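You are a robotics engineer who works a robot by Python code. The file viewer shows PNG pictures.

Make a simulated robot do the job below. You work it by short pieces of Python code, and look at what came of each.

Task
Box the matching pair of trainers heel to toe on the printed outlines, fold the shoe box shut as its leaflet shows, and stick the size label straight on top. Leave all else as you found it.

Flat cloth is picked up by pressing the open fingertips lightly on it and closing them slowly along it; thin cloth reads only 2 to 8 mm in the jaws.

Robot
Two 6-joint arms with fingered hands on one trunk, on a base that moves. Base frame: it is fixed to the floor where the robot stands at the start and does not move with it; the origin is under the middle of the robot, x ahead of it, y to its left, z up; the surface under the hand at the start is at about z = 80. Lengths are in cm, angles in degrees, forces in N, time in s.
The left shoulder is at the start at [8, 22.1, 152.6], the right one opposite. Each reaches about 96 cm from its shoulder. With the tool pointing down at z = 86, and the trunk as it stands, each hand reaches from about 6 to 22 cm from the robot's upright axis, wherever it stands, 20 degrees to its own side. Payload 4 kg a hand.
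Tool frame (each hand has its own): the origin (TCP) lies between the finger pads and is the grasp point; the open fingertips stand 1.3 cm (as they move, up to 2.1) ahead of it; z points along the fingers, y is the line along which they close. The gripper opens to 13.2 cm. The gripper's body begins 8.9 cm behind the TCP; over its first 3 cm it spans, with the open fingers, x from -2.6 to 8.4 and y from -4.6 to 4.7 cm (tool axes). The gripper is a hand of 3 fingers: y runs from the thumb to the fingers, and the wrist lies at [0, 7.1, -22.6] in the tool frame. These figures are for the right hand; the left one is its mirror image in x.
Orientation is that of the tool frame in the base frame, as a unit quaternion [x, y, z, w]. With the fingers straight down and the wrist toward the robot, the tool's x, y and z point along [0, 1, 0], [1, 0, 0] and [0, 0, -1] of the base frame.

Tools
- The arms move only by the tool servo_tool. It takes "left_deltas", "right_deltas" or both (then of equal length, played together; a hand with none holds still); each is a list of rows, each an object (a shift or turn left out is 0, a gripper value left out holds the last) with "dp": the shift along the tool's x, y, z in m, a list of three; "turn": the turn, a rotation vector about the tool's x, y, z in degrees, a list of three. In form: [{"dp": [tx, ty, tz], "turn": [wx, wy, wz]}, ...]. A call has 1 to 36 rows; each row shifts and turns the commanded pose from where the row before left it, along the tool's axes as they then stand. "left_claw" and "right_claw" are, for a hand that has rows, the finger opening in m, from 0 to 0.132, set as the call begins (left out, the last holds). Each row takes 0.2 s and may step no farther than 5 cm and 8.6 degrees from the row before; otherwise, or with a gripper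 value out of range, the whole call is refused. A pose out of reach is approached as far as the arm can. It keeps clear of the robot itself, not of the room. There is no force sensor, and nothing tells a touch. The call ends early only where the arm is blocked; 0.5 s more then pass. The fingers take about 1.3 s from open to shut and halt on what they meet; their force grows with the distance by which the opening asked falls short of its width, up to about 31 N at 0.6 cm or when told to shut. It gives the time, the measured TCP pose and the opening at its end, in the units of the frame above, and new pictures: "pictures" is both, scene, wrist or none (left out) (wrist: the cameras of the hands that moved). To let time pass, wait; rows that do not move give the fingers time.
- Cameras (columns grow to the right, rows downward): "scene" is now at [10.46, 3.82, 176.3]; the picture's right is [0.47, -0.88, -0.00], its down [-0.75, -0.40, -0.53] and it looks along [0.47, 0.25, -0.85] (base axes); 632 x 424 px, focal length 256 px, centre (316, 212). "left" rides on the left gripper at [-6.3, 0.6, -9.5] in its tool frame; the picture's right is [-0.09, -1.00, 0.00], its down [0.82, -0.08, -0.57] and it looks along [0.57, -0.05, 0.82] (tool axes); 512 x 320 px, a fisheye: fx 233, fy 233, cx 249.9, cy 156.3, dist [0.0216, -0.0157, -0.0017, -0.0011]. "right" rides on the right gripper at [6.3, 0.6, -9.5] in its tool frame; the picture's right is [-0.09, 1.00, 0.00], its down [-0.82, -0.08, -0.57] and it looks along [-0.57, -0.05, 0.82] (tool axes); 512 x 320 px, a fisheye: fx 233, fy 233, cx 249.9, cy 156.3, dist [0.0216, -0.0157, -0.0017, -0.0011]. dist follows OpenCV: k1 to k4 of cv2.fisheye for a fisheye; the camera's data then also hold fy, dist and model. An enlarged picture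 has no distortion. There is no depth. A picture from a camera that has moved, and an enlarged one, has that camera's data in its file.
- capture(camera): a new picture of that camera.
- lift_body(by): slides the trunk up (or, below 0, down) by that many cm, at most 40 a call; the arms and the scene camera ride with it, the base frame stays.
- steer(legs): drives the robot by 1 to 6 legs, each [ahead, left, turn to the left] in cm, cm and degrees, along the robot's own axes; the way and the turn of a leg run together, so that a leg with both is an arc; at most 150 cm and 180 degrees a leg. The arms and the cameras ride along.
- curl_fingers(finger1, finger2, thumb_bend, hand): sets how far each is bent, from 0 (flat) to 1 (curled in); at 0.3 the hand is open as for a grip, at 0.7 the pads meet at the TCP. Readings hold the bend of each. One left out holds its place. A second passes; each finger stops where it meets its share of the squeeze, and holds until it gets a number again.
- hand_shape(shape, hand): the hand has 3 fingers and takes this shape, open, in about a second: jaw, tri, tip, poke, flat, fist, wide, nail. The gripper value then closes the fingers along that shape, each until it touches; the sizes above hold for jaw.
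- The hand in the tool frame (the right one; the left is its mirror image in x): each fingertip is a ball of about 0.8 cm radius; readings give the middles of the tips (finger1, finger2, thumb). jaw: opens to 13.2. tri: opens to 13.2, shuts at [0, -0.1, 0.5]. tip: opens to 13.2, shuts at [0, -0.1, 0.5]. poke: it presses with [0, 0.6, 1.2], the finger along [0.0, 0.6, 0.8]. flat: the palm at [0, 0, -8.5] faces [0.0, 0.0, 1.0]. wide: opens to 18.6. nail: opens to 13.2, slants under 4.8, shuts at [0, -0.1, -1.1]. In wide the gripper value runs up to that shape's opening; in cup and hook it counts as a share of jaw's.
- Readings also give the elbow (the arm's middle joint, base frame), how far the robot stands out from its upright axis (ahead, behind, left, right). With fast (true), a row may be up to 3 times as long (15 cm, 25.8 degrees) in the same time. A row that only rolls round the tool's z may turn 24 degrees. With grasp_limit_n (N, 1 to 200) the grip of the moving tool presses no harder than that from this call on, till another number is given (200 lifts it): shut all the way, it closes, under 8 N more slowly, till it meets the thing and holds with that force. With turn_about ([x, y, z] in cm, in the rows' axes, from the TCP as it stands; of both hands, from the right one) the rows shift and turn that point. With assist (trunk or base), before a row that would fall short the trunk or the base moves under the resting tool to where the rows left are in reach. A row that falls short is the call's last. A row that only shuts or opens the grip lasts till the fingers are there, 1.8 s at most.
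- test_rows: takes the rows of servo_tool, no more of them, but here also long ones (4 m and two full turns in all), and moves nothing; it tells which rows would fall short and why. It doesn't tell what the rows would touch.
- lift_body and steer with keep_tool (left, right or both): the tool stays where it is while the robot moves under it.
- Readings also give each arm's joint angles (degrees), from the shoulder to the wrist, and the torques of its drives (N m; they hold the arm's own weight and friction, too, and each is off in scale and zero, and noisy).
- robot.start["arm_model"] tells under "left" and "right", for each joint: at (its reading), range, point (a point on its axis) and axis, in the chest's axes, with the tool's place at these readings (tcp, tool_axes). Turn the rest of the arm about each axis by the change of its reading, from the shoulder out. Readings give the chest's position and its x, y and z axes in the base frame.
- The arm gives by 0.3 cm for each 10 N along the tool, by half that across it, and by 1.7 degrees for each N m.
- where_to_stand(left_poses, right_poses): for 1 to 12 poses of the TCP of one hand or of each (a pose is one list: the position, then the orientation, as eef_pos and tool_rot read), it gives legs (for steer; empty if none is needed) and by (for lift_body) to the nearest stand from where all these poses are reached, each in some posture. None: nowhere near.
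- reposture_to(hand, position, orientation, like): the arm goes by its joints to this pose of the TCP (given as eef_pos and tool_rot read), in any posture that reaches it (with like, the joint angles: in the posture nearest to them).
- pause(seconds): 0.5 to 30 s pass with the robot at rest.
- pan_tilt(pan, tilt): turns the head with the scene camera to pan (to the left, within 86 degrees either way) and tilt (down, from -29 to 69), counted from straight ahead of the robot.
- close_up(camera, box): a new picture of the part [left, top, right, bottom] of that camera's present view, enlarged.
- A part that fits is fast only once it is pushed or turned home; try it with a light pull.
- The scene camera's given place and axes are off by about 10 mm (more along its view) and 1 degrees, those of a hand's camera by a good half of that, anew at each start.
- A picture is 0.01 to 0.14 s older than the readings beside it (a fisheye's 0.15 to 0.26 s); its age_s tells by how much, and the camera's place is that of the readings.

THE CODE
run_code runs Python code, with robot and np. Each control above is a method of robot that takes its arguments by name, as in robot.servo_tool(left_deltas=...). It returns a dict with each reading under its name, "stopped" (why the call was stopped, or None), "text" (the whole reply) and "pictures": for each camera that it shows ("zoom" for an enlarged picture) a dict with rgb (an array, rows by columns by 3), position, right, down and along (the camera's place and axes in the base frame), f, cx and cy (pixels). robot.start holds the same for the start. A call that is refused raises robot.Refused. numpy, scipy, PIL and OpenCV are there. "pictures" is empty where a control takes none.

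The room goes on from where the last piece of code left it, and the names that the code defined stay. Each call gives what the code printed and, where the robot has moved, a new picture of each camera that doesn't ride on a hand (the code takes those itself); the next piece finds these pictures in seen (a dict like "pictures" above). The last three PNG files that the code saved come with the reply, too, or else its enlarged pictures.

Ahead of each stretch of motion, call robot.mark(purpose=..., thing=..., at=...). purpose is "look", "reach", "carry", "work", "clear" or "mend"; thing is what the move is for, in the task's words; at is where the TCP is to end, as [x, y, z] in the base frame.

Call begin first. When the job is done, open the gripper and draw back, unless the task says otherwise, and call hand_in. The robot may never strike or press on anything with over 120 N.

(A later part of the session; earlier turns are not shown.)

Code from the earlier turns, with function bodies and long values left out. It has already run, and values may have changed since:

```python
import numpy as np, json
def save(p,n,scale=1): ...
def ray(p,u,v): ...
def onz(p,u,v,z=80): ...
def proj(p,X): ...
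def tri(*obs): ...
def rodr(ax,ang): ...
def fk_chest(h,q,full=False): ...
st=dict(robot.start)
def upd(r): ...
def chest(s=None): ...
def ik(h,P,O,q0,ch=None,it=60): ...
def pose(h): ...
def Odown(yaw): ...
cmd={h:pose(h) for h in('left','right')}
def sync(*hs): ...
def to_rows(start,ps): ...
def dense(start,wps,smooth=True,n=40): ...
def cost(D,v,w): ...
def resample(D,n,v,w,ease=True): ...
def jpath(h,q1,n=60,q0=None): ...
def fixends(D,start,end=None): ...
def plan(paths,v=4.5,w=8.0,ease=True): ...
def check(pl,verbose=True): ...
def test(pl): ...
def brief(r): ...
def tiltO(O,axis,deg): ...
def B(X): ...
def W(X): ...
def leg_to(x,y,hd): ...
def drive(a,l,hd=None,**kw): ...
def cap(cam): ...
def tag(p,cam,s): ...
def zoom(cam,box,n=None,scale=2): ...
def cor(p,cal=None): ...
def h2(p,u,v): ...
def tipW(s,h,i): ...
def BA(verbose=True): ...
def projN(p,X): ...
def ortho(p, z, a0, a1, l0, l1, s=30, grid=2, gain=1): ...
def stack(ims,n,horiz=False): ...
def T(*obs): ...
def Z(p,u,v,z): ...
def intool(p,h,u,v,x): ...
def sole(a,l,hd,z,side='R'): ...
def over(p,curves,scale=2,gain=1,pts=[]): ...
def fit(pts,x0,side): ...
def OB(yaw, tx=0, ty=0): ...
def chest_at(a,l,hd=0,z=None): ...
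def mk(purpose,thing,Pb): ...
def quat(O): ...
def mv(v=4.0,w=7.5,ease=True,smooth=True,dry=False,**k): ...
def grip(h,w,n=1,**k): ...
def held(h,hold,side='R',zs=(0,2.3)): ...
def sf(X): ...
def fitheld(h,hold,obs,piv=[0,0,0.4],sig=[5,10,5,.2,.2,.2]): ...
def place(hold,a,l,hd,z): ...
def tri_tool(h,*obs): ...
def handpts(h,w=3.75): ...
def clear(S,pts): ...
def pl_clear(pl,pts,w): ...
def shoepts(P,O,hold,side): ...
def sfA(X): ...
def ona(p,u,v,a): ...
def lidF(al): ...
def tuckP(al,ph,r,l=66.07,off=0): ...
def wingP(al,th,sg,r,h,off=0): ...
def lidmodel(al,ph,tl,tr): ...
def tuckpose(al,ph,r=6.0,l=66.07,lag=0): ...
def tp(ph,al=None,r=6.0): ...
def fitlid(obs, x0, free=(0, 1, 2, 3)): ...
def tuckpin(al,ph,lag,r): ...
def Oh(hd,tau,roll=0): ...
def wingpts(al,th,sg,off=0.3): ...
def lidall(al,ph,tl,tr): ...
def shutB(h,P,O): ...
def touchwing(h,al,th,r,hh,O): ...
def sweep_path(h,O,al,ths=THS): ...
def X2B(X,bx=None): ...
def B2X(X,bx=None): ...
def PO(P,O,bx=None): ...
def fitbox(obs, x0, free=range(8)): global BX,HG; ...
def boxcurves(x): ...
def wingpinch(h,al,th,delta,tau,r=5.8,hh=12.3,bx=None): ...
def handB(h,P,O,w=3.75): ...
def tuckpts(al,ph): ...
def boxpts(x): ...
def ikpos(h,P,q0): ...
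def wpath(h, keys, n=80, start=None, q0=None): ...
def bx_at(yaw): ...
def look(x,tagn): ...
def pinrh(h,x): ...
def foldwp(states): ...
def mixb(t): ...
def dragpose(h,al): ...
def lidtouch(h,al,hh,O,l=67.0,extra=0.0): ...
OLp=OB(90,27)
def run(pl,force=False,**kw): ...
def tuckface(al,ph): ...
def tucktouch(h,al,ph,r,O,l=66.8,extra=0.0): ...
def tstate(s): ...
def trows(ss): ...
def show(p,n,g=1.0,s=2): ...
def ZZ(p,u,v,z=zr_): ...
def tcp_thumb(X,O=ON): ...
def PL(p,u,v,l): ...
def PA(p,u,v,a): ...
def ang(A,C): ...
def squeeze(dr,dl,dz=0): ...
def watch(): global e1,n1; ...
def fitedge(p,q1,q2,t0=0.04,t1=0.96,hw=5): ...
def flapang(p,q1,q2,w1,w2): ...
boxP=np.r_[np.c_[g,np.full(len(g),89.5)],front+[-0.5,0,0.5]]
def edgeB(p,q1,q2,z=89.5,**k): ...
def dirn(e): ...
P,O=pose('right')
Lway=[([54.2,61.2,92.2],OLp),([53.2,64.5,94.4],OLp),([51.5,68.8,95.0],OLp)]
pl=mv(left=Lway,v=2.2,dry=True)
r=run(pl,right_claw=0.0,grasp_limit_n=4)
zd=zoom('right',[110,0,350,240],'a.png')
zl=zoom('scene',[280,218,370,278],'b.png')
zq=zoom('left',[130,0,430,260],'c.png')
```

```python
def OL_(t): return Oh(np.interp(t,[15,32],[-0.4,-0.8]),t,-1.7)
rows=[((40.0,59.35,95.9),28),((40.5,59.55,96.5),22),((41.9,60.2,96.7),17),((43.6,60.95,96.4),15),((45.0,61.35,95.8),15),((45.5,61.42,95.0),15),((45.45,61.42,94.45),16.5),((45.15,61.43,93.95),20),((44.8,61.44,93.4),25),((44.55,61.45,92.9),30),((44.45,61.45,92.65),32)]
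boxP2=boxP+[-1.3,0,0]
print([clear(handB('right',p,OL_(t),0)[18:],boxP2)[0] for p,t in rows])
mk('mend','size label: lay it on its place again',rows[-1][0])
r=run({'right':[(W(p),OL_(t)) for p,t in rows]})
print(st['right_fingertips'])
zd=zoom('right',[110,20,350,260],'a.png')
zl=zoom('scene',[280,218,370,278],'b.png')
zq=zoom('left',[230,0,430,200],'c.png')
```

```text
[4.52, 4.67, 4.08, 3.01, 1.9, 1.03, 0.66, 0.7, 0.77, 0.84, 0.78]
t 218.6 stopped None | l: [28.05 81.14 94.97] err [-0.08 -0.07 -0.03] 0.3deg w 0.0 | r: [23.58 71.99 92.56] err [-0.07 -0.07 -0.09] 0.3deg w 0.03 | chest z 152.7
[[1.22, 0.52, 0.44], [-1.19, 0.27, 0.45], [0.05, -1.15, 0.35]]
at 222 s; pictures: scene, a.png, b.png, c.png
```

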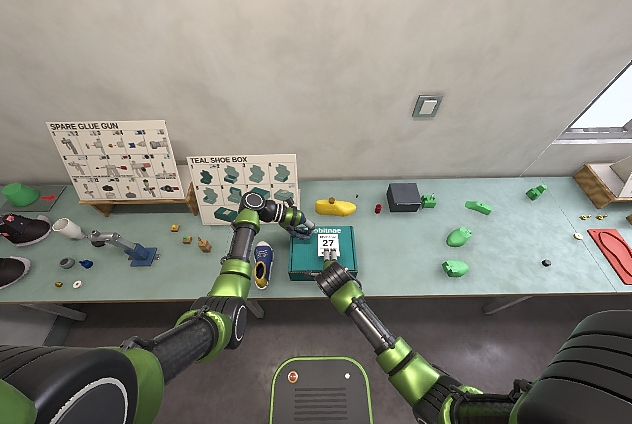

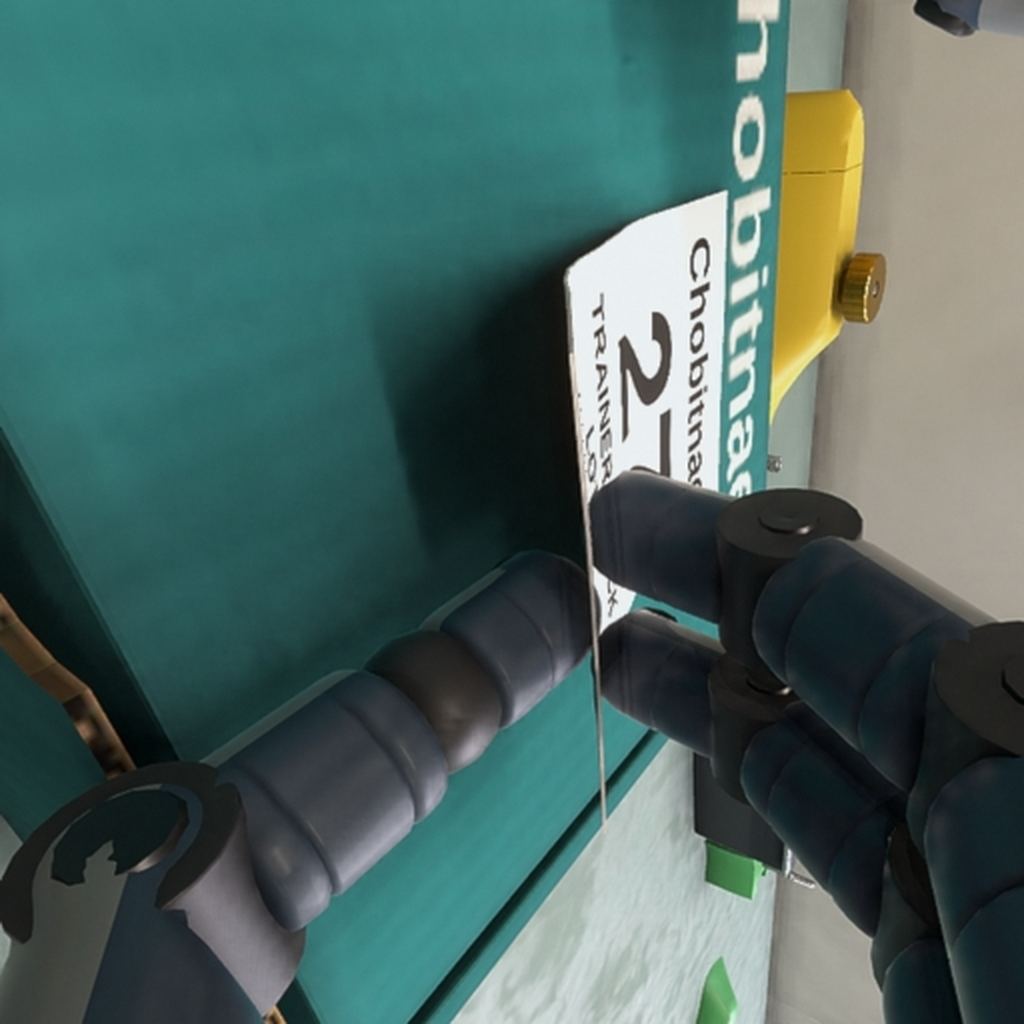

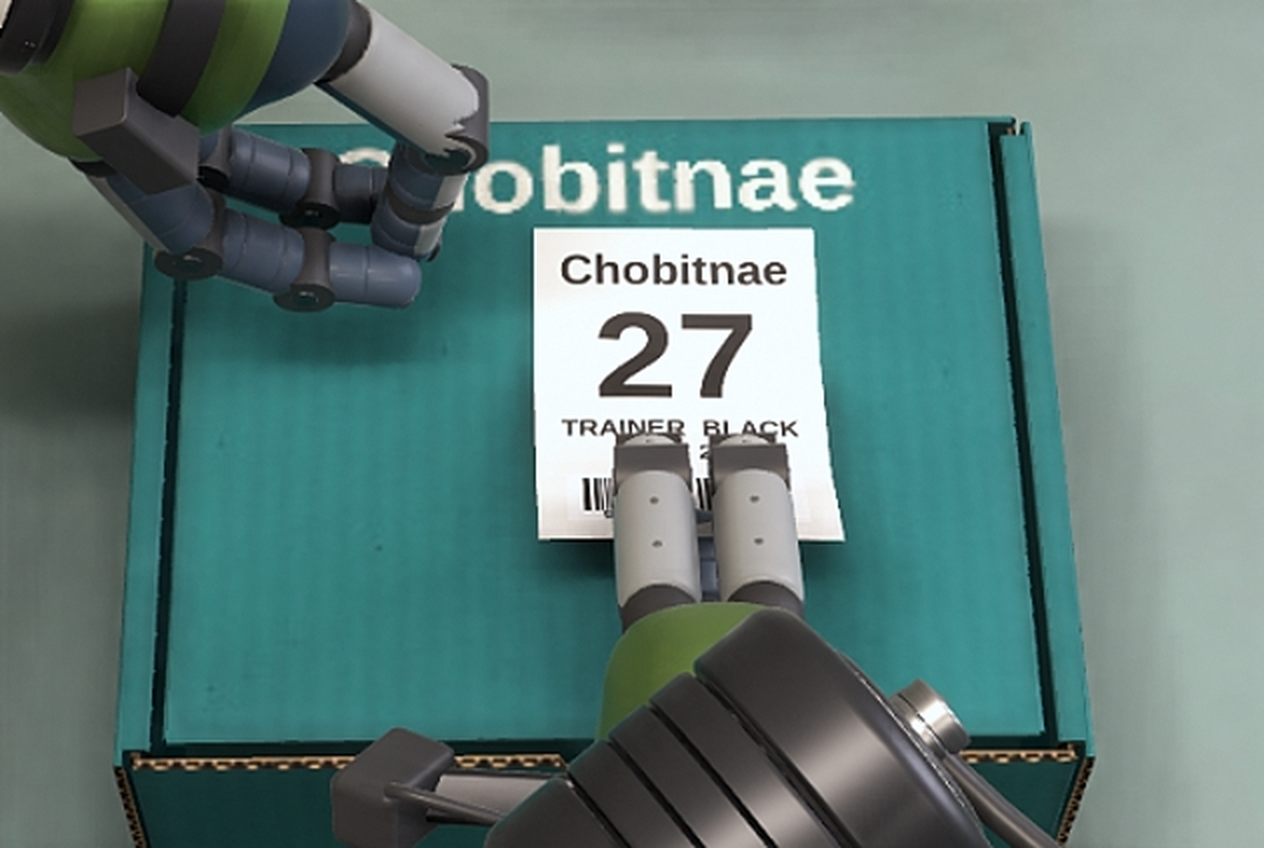

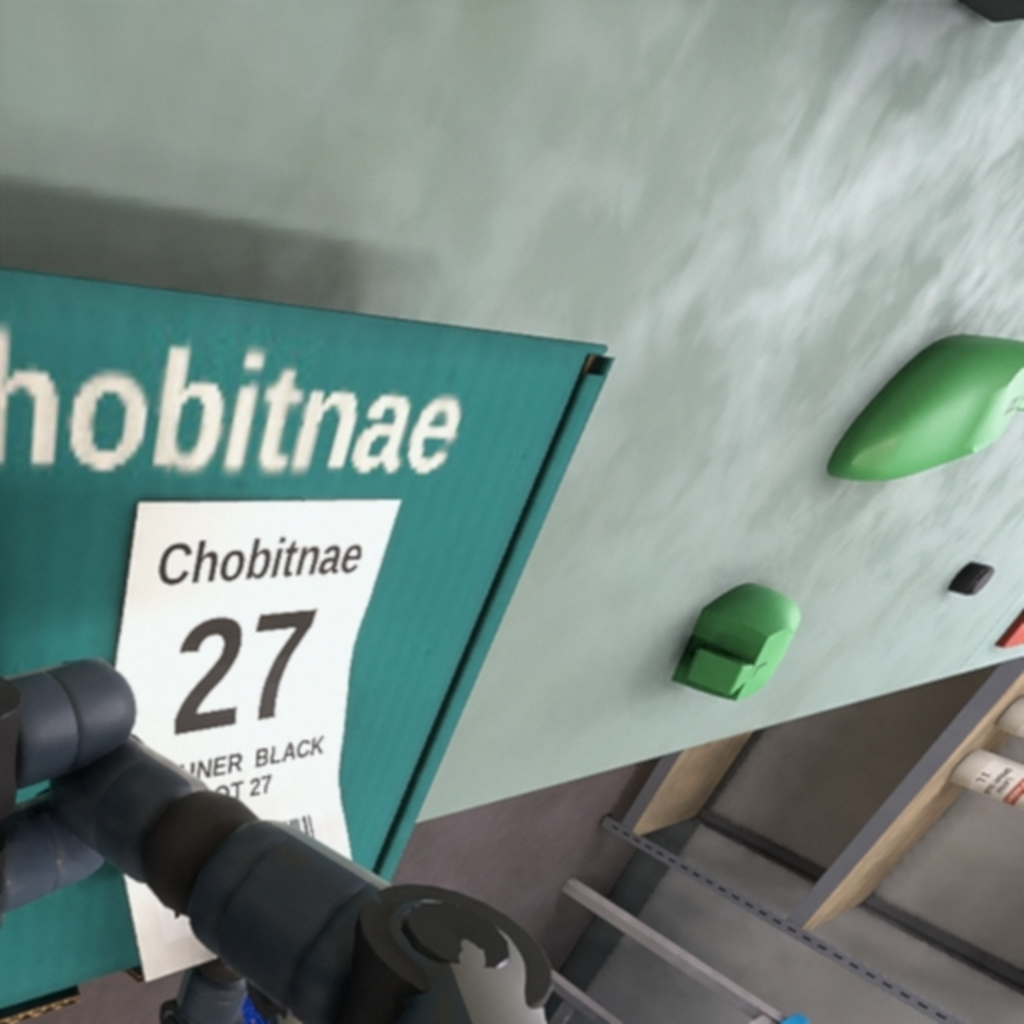

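```python
for nm,p,q1,q2 in [('label far (scene)',zl,(534,228),(812,229)),('lid back (scene)',zl,(500,122),(985,117)),('label far (left)',zq,(137,502),(400,500)),('lid back (left)',zq,(5,270),(585,342))]:
    e=edgeB(p,q1,q2,hw=3); print(nm,e,dirn(e))
print('BL',T(h2(zq,136,502),h2(zl,534,228)),'BR',T(h2(zq,401,500),h2(zl,813,229)),'FL',T(h2(zq,145,982),h2(zl,538,539)))
```

```text
label far (scene) (array([54.51, 65.15]), array([54.32, 57.56])) -1.43
lid back (scene) (array([57.89, 66.03]), array([57.8 , 52.54])) -0.38
label far (left) (array([54.24, 65.01]), array([54.14, 57.27])) -0.74
lid back (left) (array([57.88, 68.11]), array([57.77, 52.47])) -0.4
BL (array([54.34, 65.17, 89.76]), [0.03, 0.03]) BR (array([54.2 , 57.55, 89.76]), [0.01, 0.01]) FL (array([43.67, 65.25, 93.15]), [0.04, 0.04])
at 222 s; pictures: none, as the robot has not moved
```

```python
Lway=[([52.0,65.0,94.4],OLp),([52.35,61.5,92.9],OLp),([52.35,60.8,91.5],OLp)]
pl=plan({'left':dense(cmd['left'],[(W(p),o) for p,o in Lway],True)},2.2,7.5,True)
pl['left']+= [(W([52.35,60.8,zz]),OLp) for zz in (90.8,90.3,89.9,89.65,89.6)]
print(st['left_joint torques'])
mk('work','size label: press it on',[52.35,60.8,89.6])
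r=run(pl)
print(st['left_joint torques'],B(pose('left')[0]))
zd=zoom('right',[110,20,350,260],'a.png')
zl=zoom('scene',[280,218,370,278],'b.png')
zq=zoom('left',[130,0,430,260],'c.png')
```

```text
[-0.44, 14.11, 0.9, 5.05, 0.82, -0.02, -0.08]
t 225.3 stopped None | l: [31.54 73.97 90.23] err [0.17 0.12 0.63] 0.4deg w 0.0 | r: [23.56 72.01 92.55] err [-0.09 -0.05 -0.1 ] 0.4deg w 0.03 | chest z 152.74
[-2.34, 10.11, 0.36, -0.01, -1.03, 1.09, -0.37] [52.55 60.87 90.23]
at 228 s; pictures: scene, a.png, b.png, c.png
```

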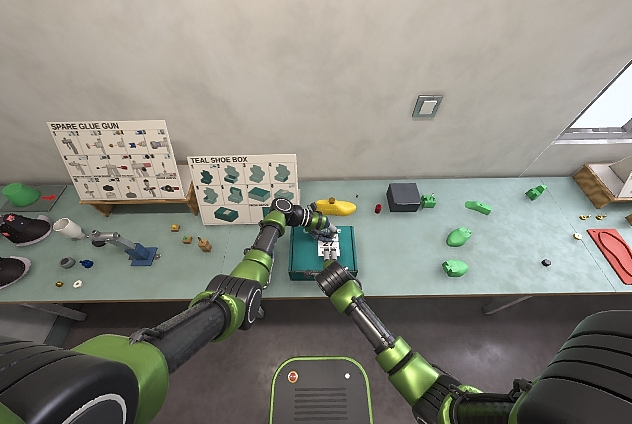

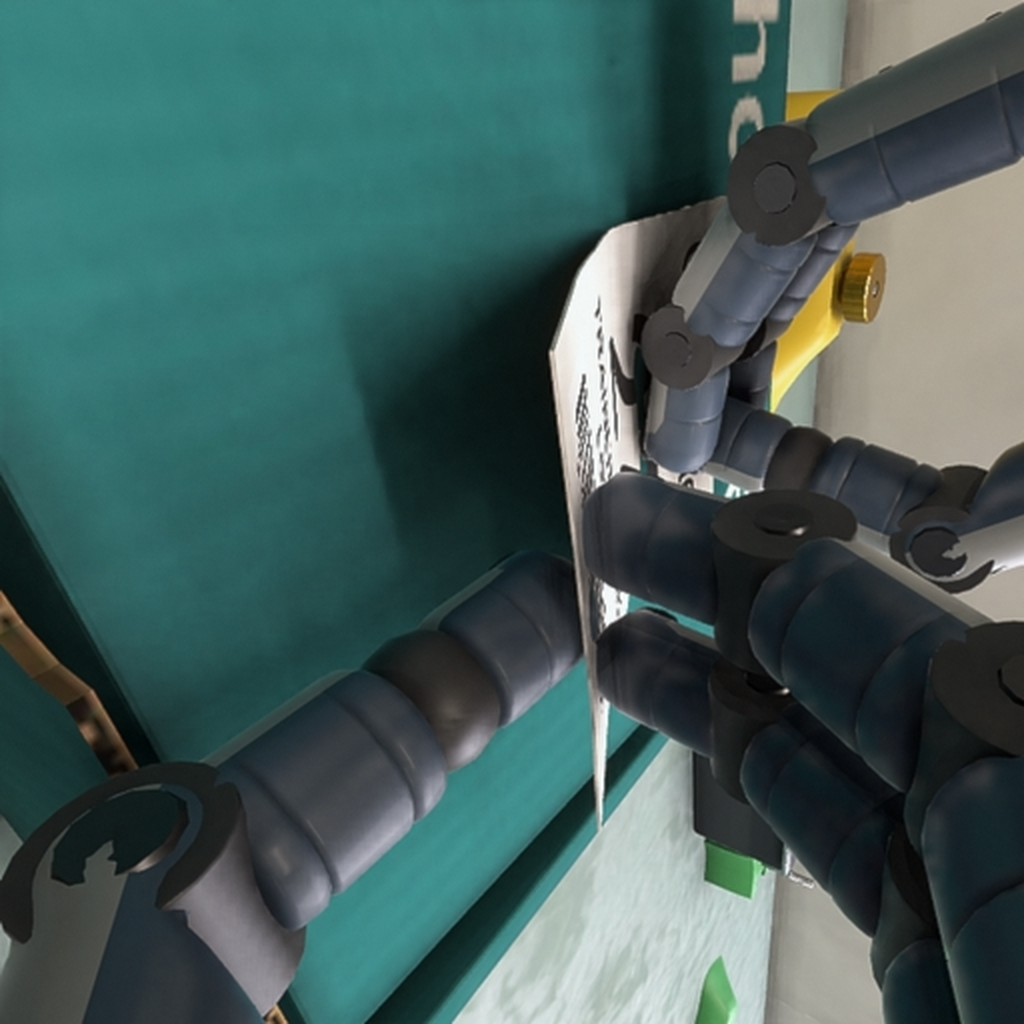

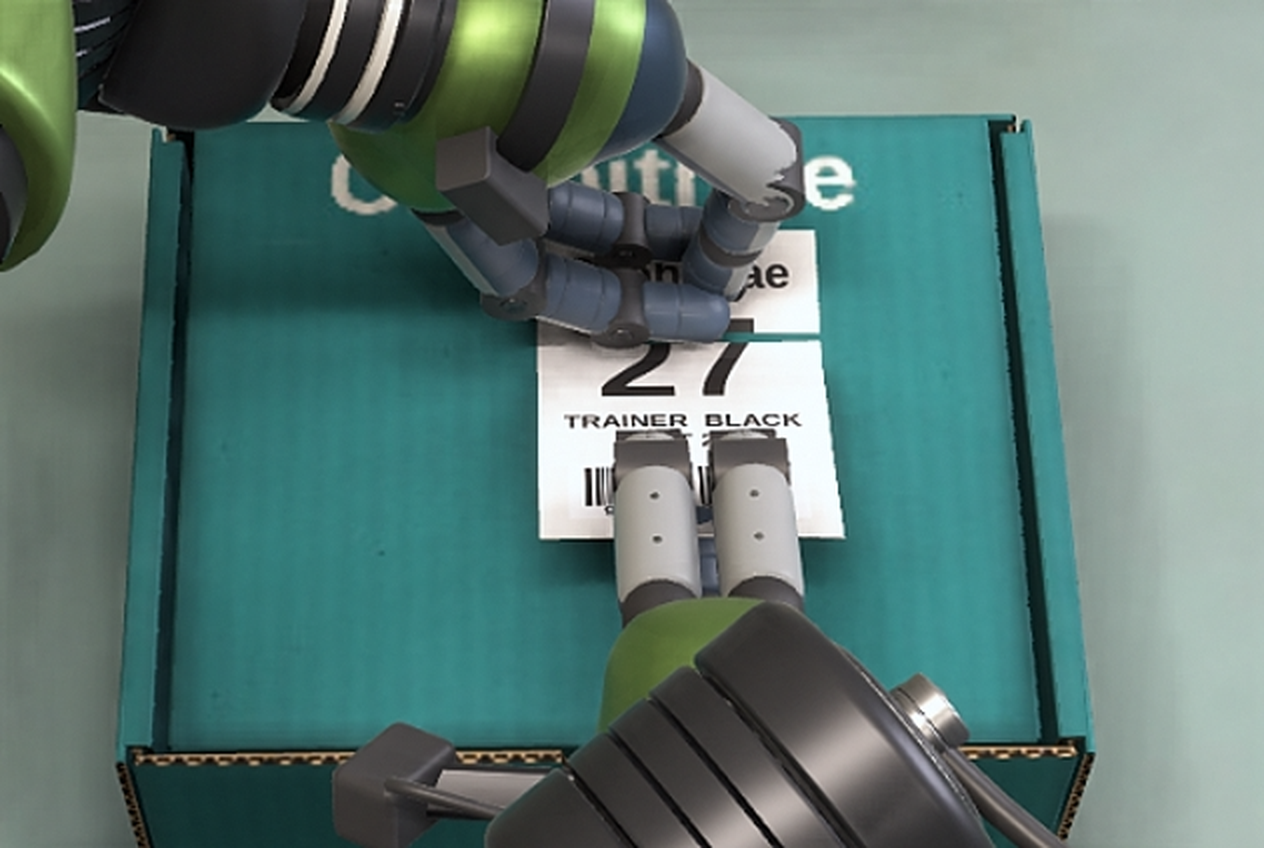

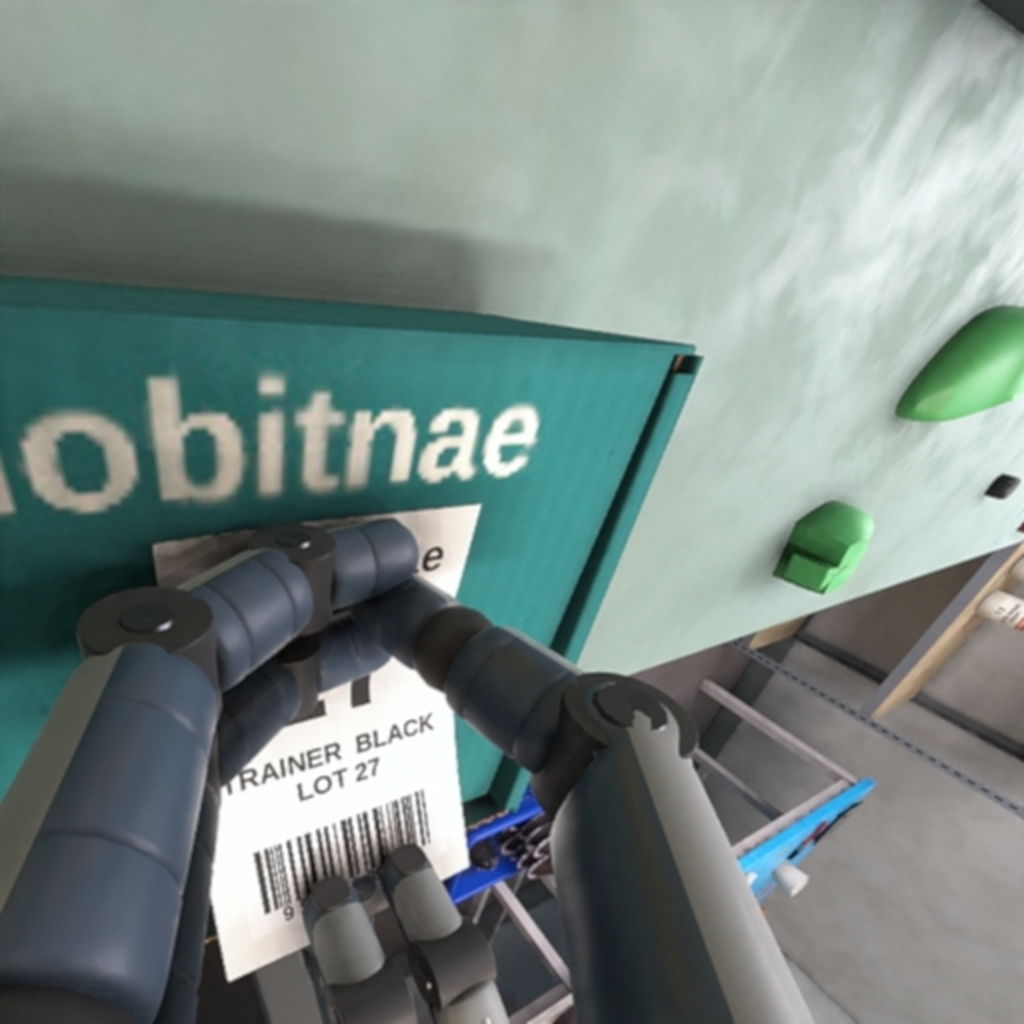

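```python
mk('clear','size label',B(cmd['right'][0]))
t0=st['clock']
r=grip('right',0.018,grasp_limit_n=25); print(st['clock']-t0)
zk=zoom('right',[200,70,320,220],'a.png')
zq=zoom('left',[180,150,330,300],'b.png')
```

```text
t 229.6 stopped None | l: [31.57 73.94 90.23] err [0.2  0.09 0.63] 0.4deg w 0.0 | r: [23.55 72.04 92.6 ] err [-0.1  -0.02 -0.05] 0.4deg w 2.42 | chest z 152.73
[[1.19, 1.73, 0.5], [-1.2, 1.71, 0.54], [0.01, -2.36, 0.35]] [0.65, 0.65, 0.6]
4.299999999999983
at 230 s; pictures: scene, a.png, b.png
```

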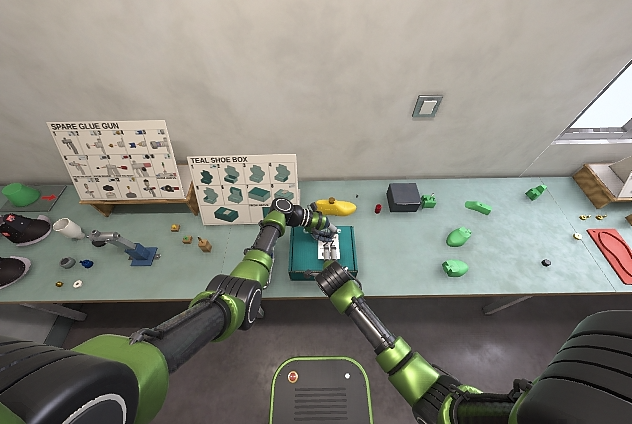

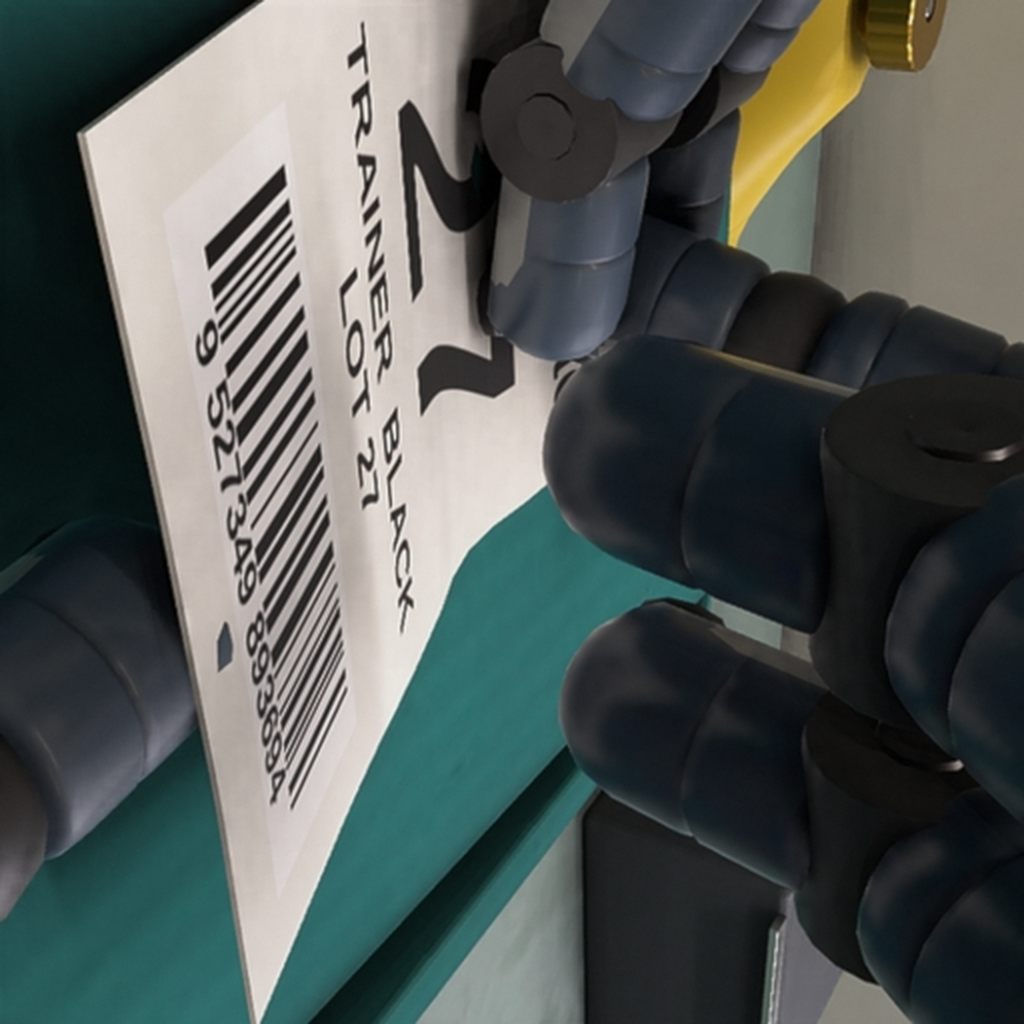

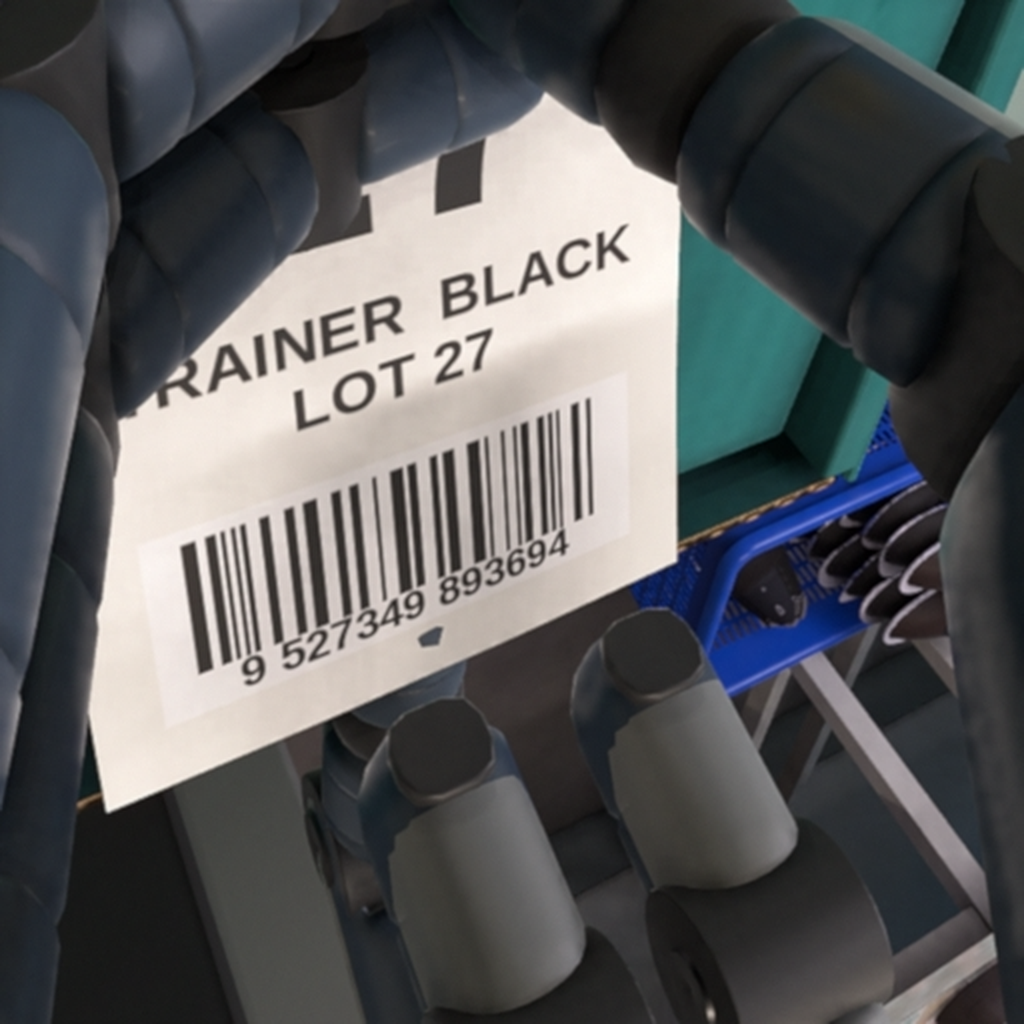

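```python
P0=B(cmd['right'][0]); O3=cmd['right'][1]
rows=[(P0+np.array(o),O3) for o in [(-0.3,0,0.08),(-0.75,0,0.18),(-1.3,0,0.28),(-1.9,0,0.36),(-2.3,0,0.4)]]
mk('clear','size label',rows[-1][0])
r=run({'right':[(W(p),o) for p,o in rows]})
print(st['right_fingertips'],st['right_joint torques'])
zd=zoom('right',[110,20,350,260],'a.png')
zl=zoom('scene',[280,218,370,278],'b.png')
zq=zoom('left',[130,0,430,260],'c.png')
```

```text
t 232.0 stopped None | l: [31.65 73.78 90.18] err [ 0.28 -0.07  0.58] 0.5deg w 0.0 | r: [21.54 71.14 93.  ] err [ 0.08 -0.22 -0.05] 0.4deg w 1.8 | chest z 152.59
[[1.19, 1.73, 0.5], [-1.2, 1.71, 0.54], [-0.02, -1.82, 0.37]] [-0.79, 7.04, -0.89, 9.95, 0.09, 0.56, -0.11]
at 232 s; pictures: scene, a.png, b.png, c.png
```

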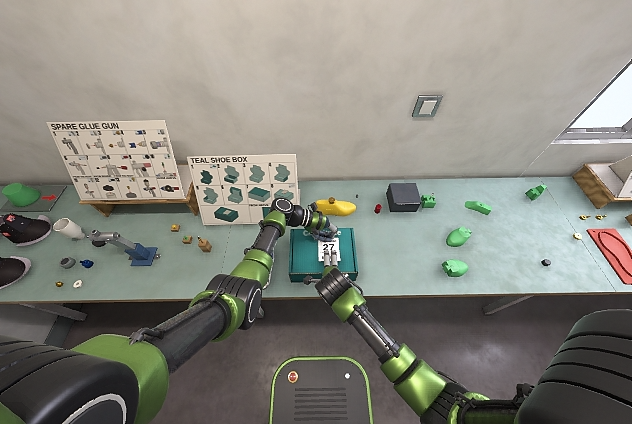

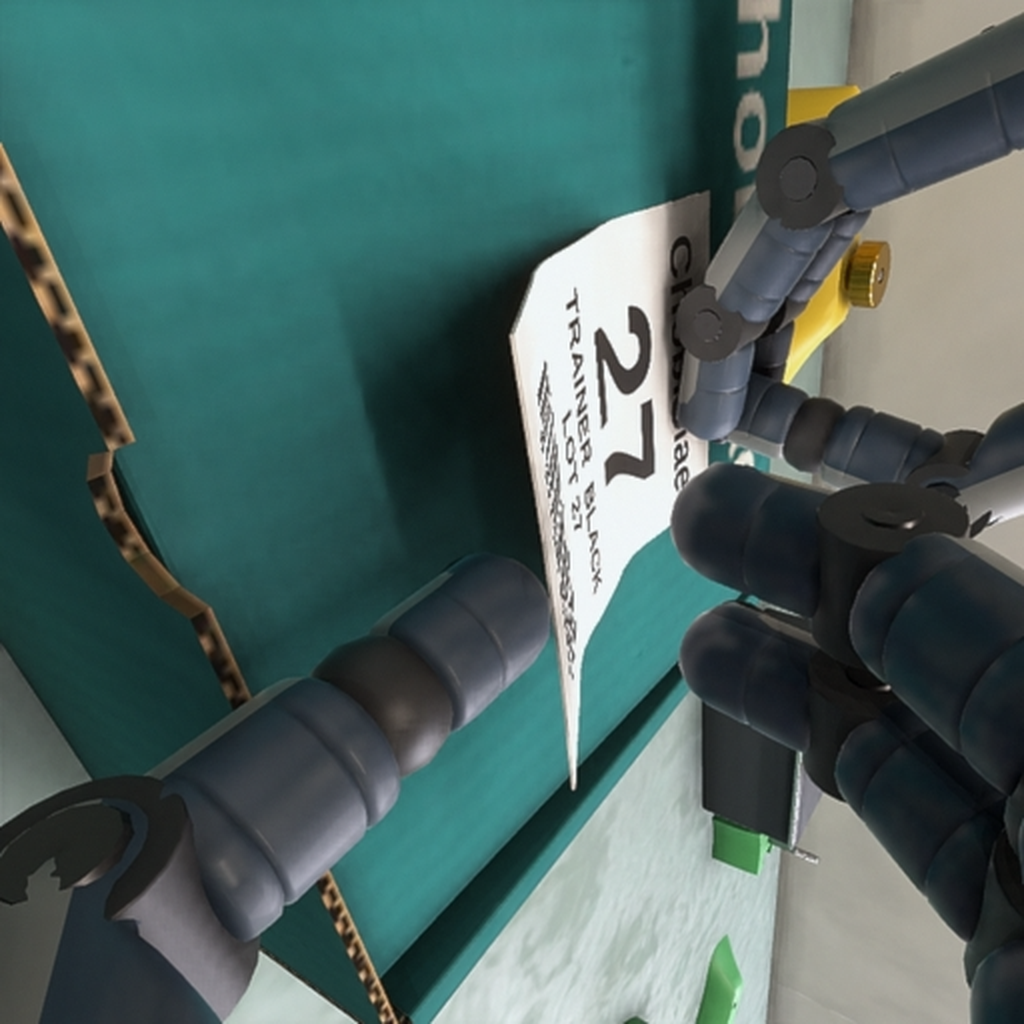

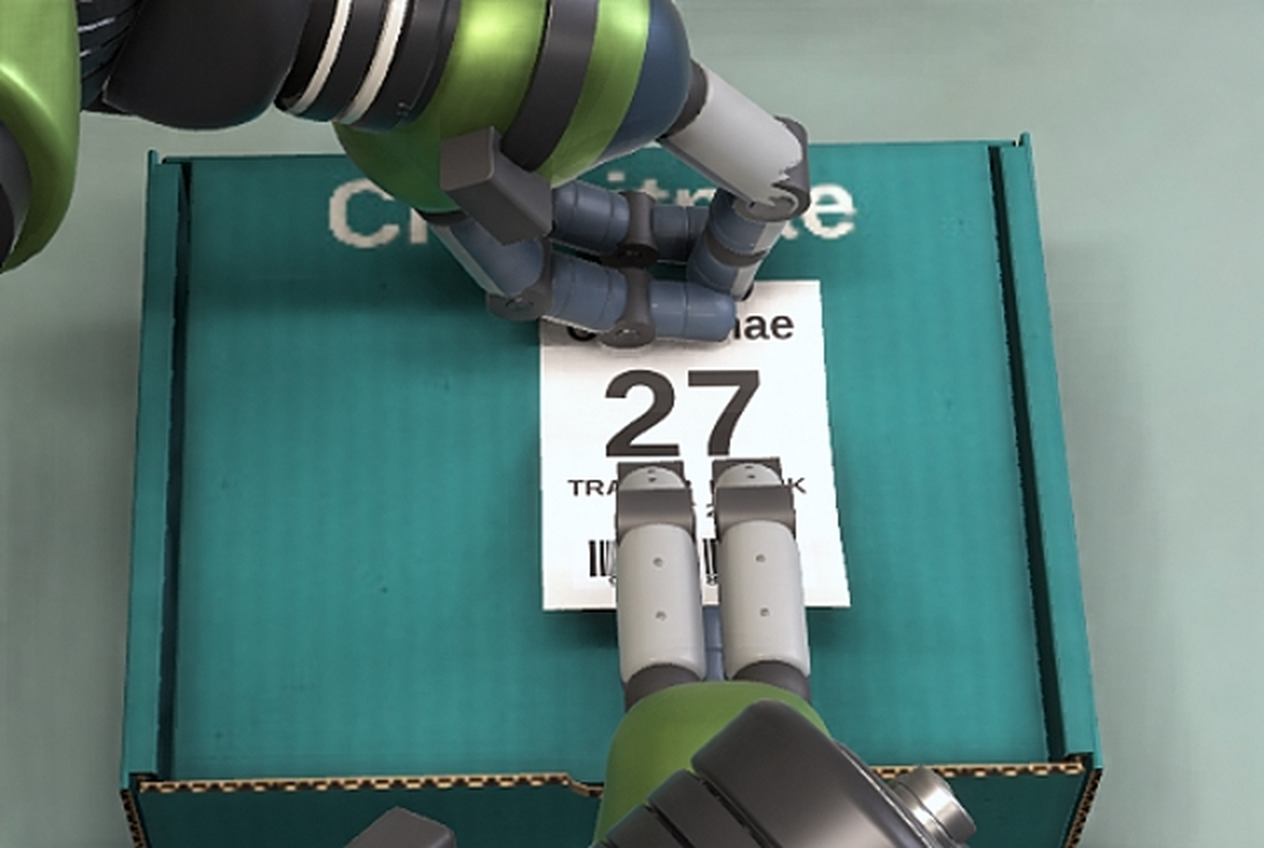

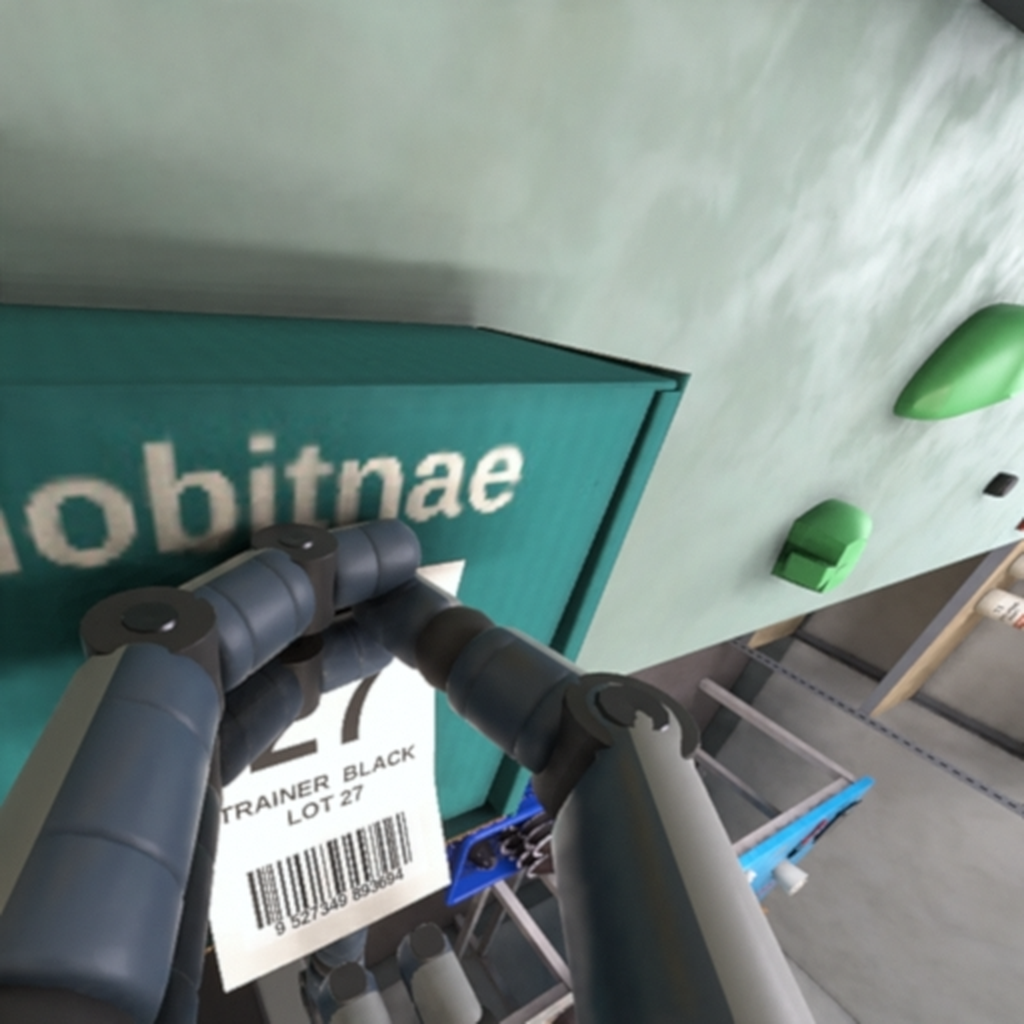

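```python
print(st['left_joint torques'],st['left_fingertips'])
zk=zoom('right',[195,120,275,200],'a.png')
zk2=zoom('left',[195,220,275,300],'b.png')
for nm,p,q1,q2 in [('label far (scene)',zl,(755,282),(819,280)),('lid back (scene)',zl,(810,145),(985,141)),('lid back L(scene)',zl,(195,157),(335,154)),('label near',zl,(543,610),(849,606))]:
    e=edgeB(p,q1,q2,hw=3); print(nm,e,dirn(e))
print('FL',T(h2(zq,224,991),h2(zl,543,610),h2(zd,510,336)),'FR',T(h2(zq,450,884),h2(zl,850,606),h2(zd,573,791)),'BR',T(h2(zq,465,560),h2(zl,820,280)))
P,O=pose('right'); print([np.round(B(P+O@np.array(t)),2) for t in st['right_fingertips']])
```

```text
[-0.29, 9.55, 0.35, 0.89, -1.53, 1.1, -0.4] [[-1.18, 0.01, 0.39], [1.14, 0.11, 0.33], [-0.01, -0.31, 0.29]]
label far (scene) (array([52.63, 59.18]), array([52.66, 57.45])) 0.99
lid back (scene) (array([56.91, 57.44]), array([56.94, 52.58])) 0.35
lid back L(scene) (array([56.85, 74.51]), array([56.87, 70.62])) 0.29
label near (array([43.24, 65.1 ]), array([43.24, 57.26])) -0.0
FL (array([41.89, 65.12, 92.17]), [0.12, 0.19, 0.21]) FR (array([41.78, 57.48, 92.24]), [0.05, 0.23, 0.22]) BR (array([52.65, 57.44, 89.46]), [0.02, 0.02])
[array([43.49, 62.44, 94.18]), array([43.53, 60.05, 94.2 ]), array([41.52, 61.14, 91.26])]
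at 232 s; pictures: a.png, b.png
```

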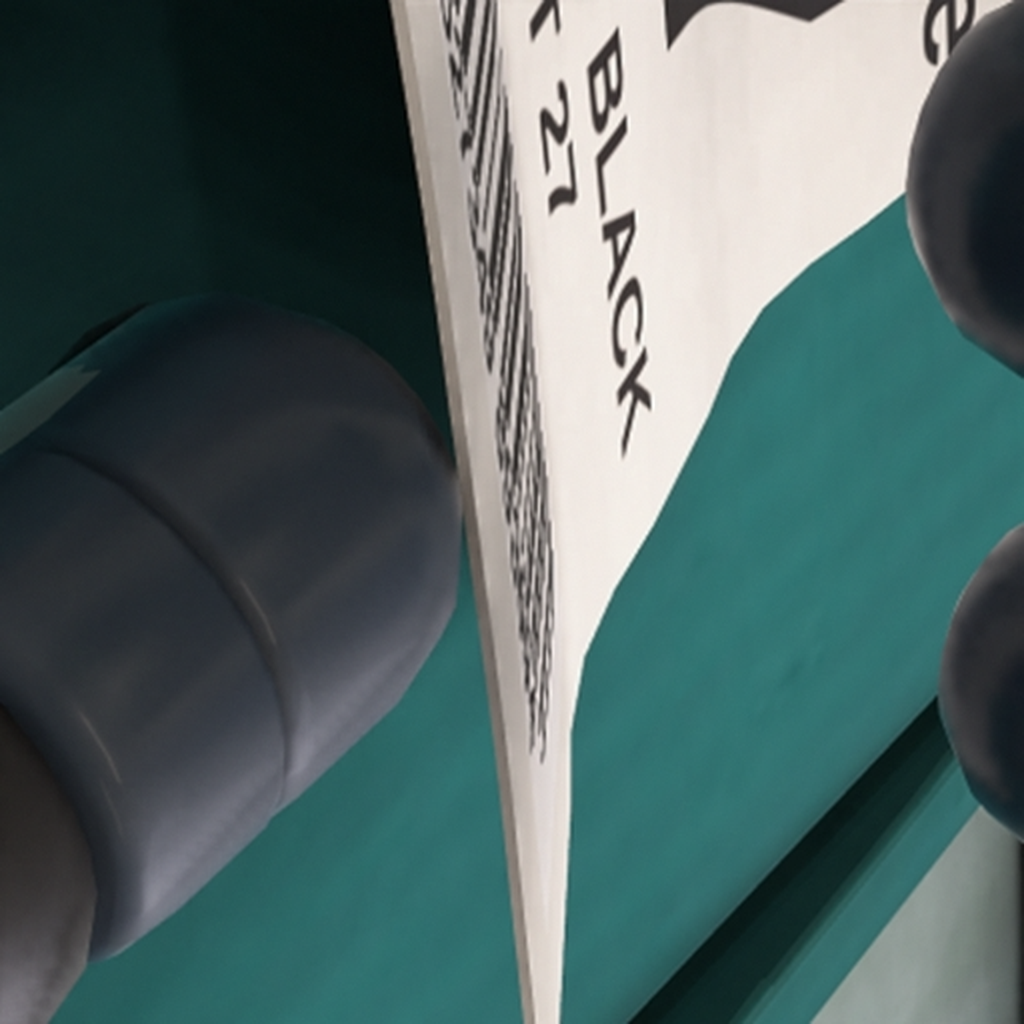

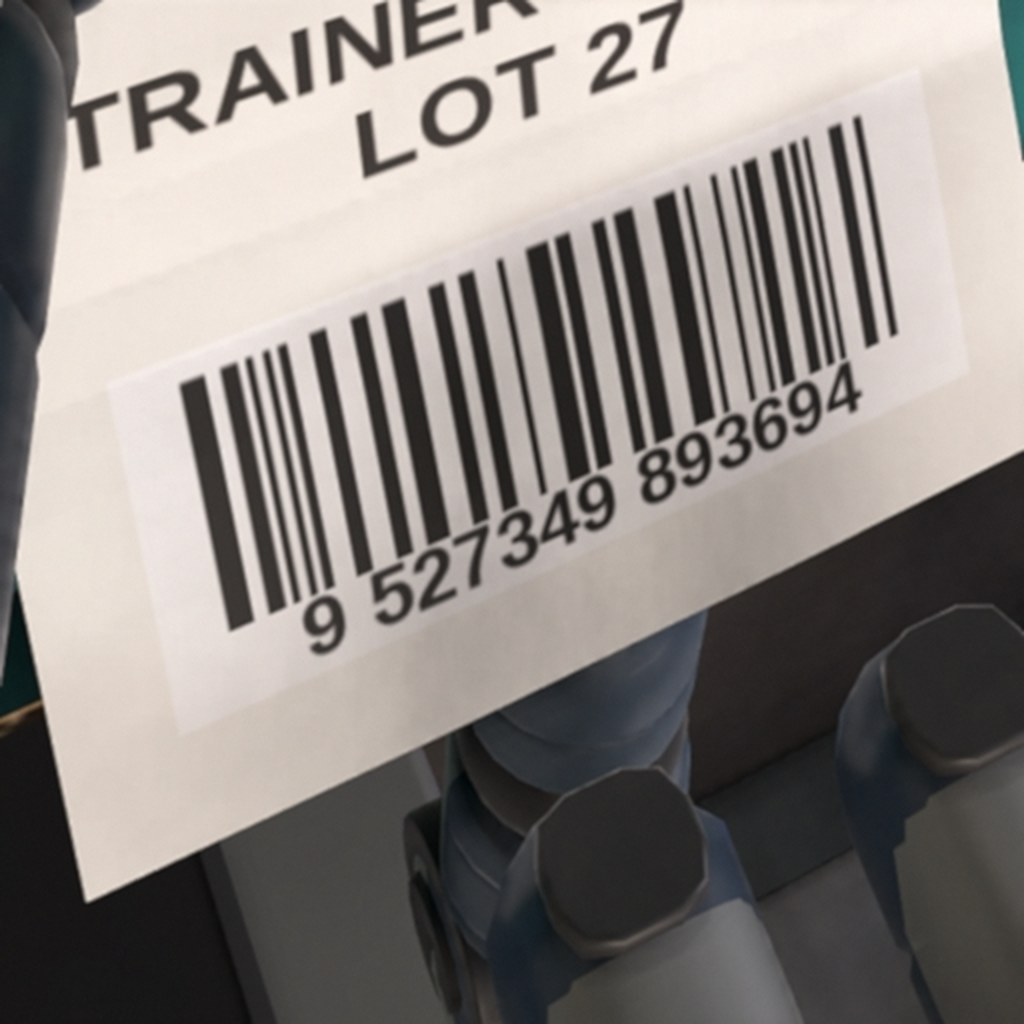

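```python
rows=[(52.35,60.8,90.2),(52.3,60.8,91.0),(51.6,60.8,91.8),(50.0,60.8,92.1),(48.6,60.8,91.9),(48.0,60.8,91.7)]
SR=handB('right',B(cmd['right'][0]),cmd['right'][1],1.8)
print([round(min((np.linalg.norm(S[:3]-SR[:,:3],axis=1)-SR[:,3]).min()-S[3] for S in shutB('left',p,OLp)),1) for p in rows+[(47.8,60.8,89.9)]])
```

```text
[np.float64(5.5), np.float64(5.9), np.float64(5.7), np.float64(4.2), np.float64(3.0), np.float64(2.7), np.float64(2.2)]
at 232 s; pictures: none, as the robot has not moved
```

```python
mk('work','size label: press it on',[47.8,60.8,89.7])
r=run({'left':[(W(p),OLp) for p in rows]})
zd=zoom('right',[110,20,350,260],'a.png')
zl=zoom('scene',[280,218,370,278],'b.png')
zq=zoom('left',[130,0,430,260],'c.png')
```

```text
t 233.8 stopped None | l: [27.34 72.51 91.82] err [ 0.11 -0.01  0.12] 0.4deg w 0.0 | r: [21.72 71.32 93.11] err [ 0.26 -0.04  0.06] 0.5deg w 1.8 | chest z 152.69
at 237 s; pictures: scene, a.png, b.png, c.png
```

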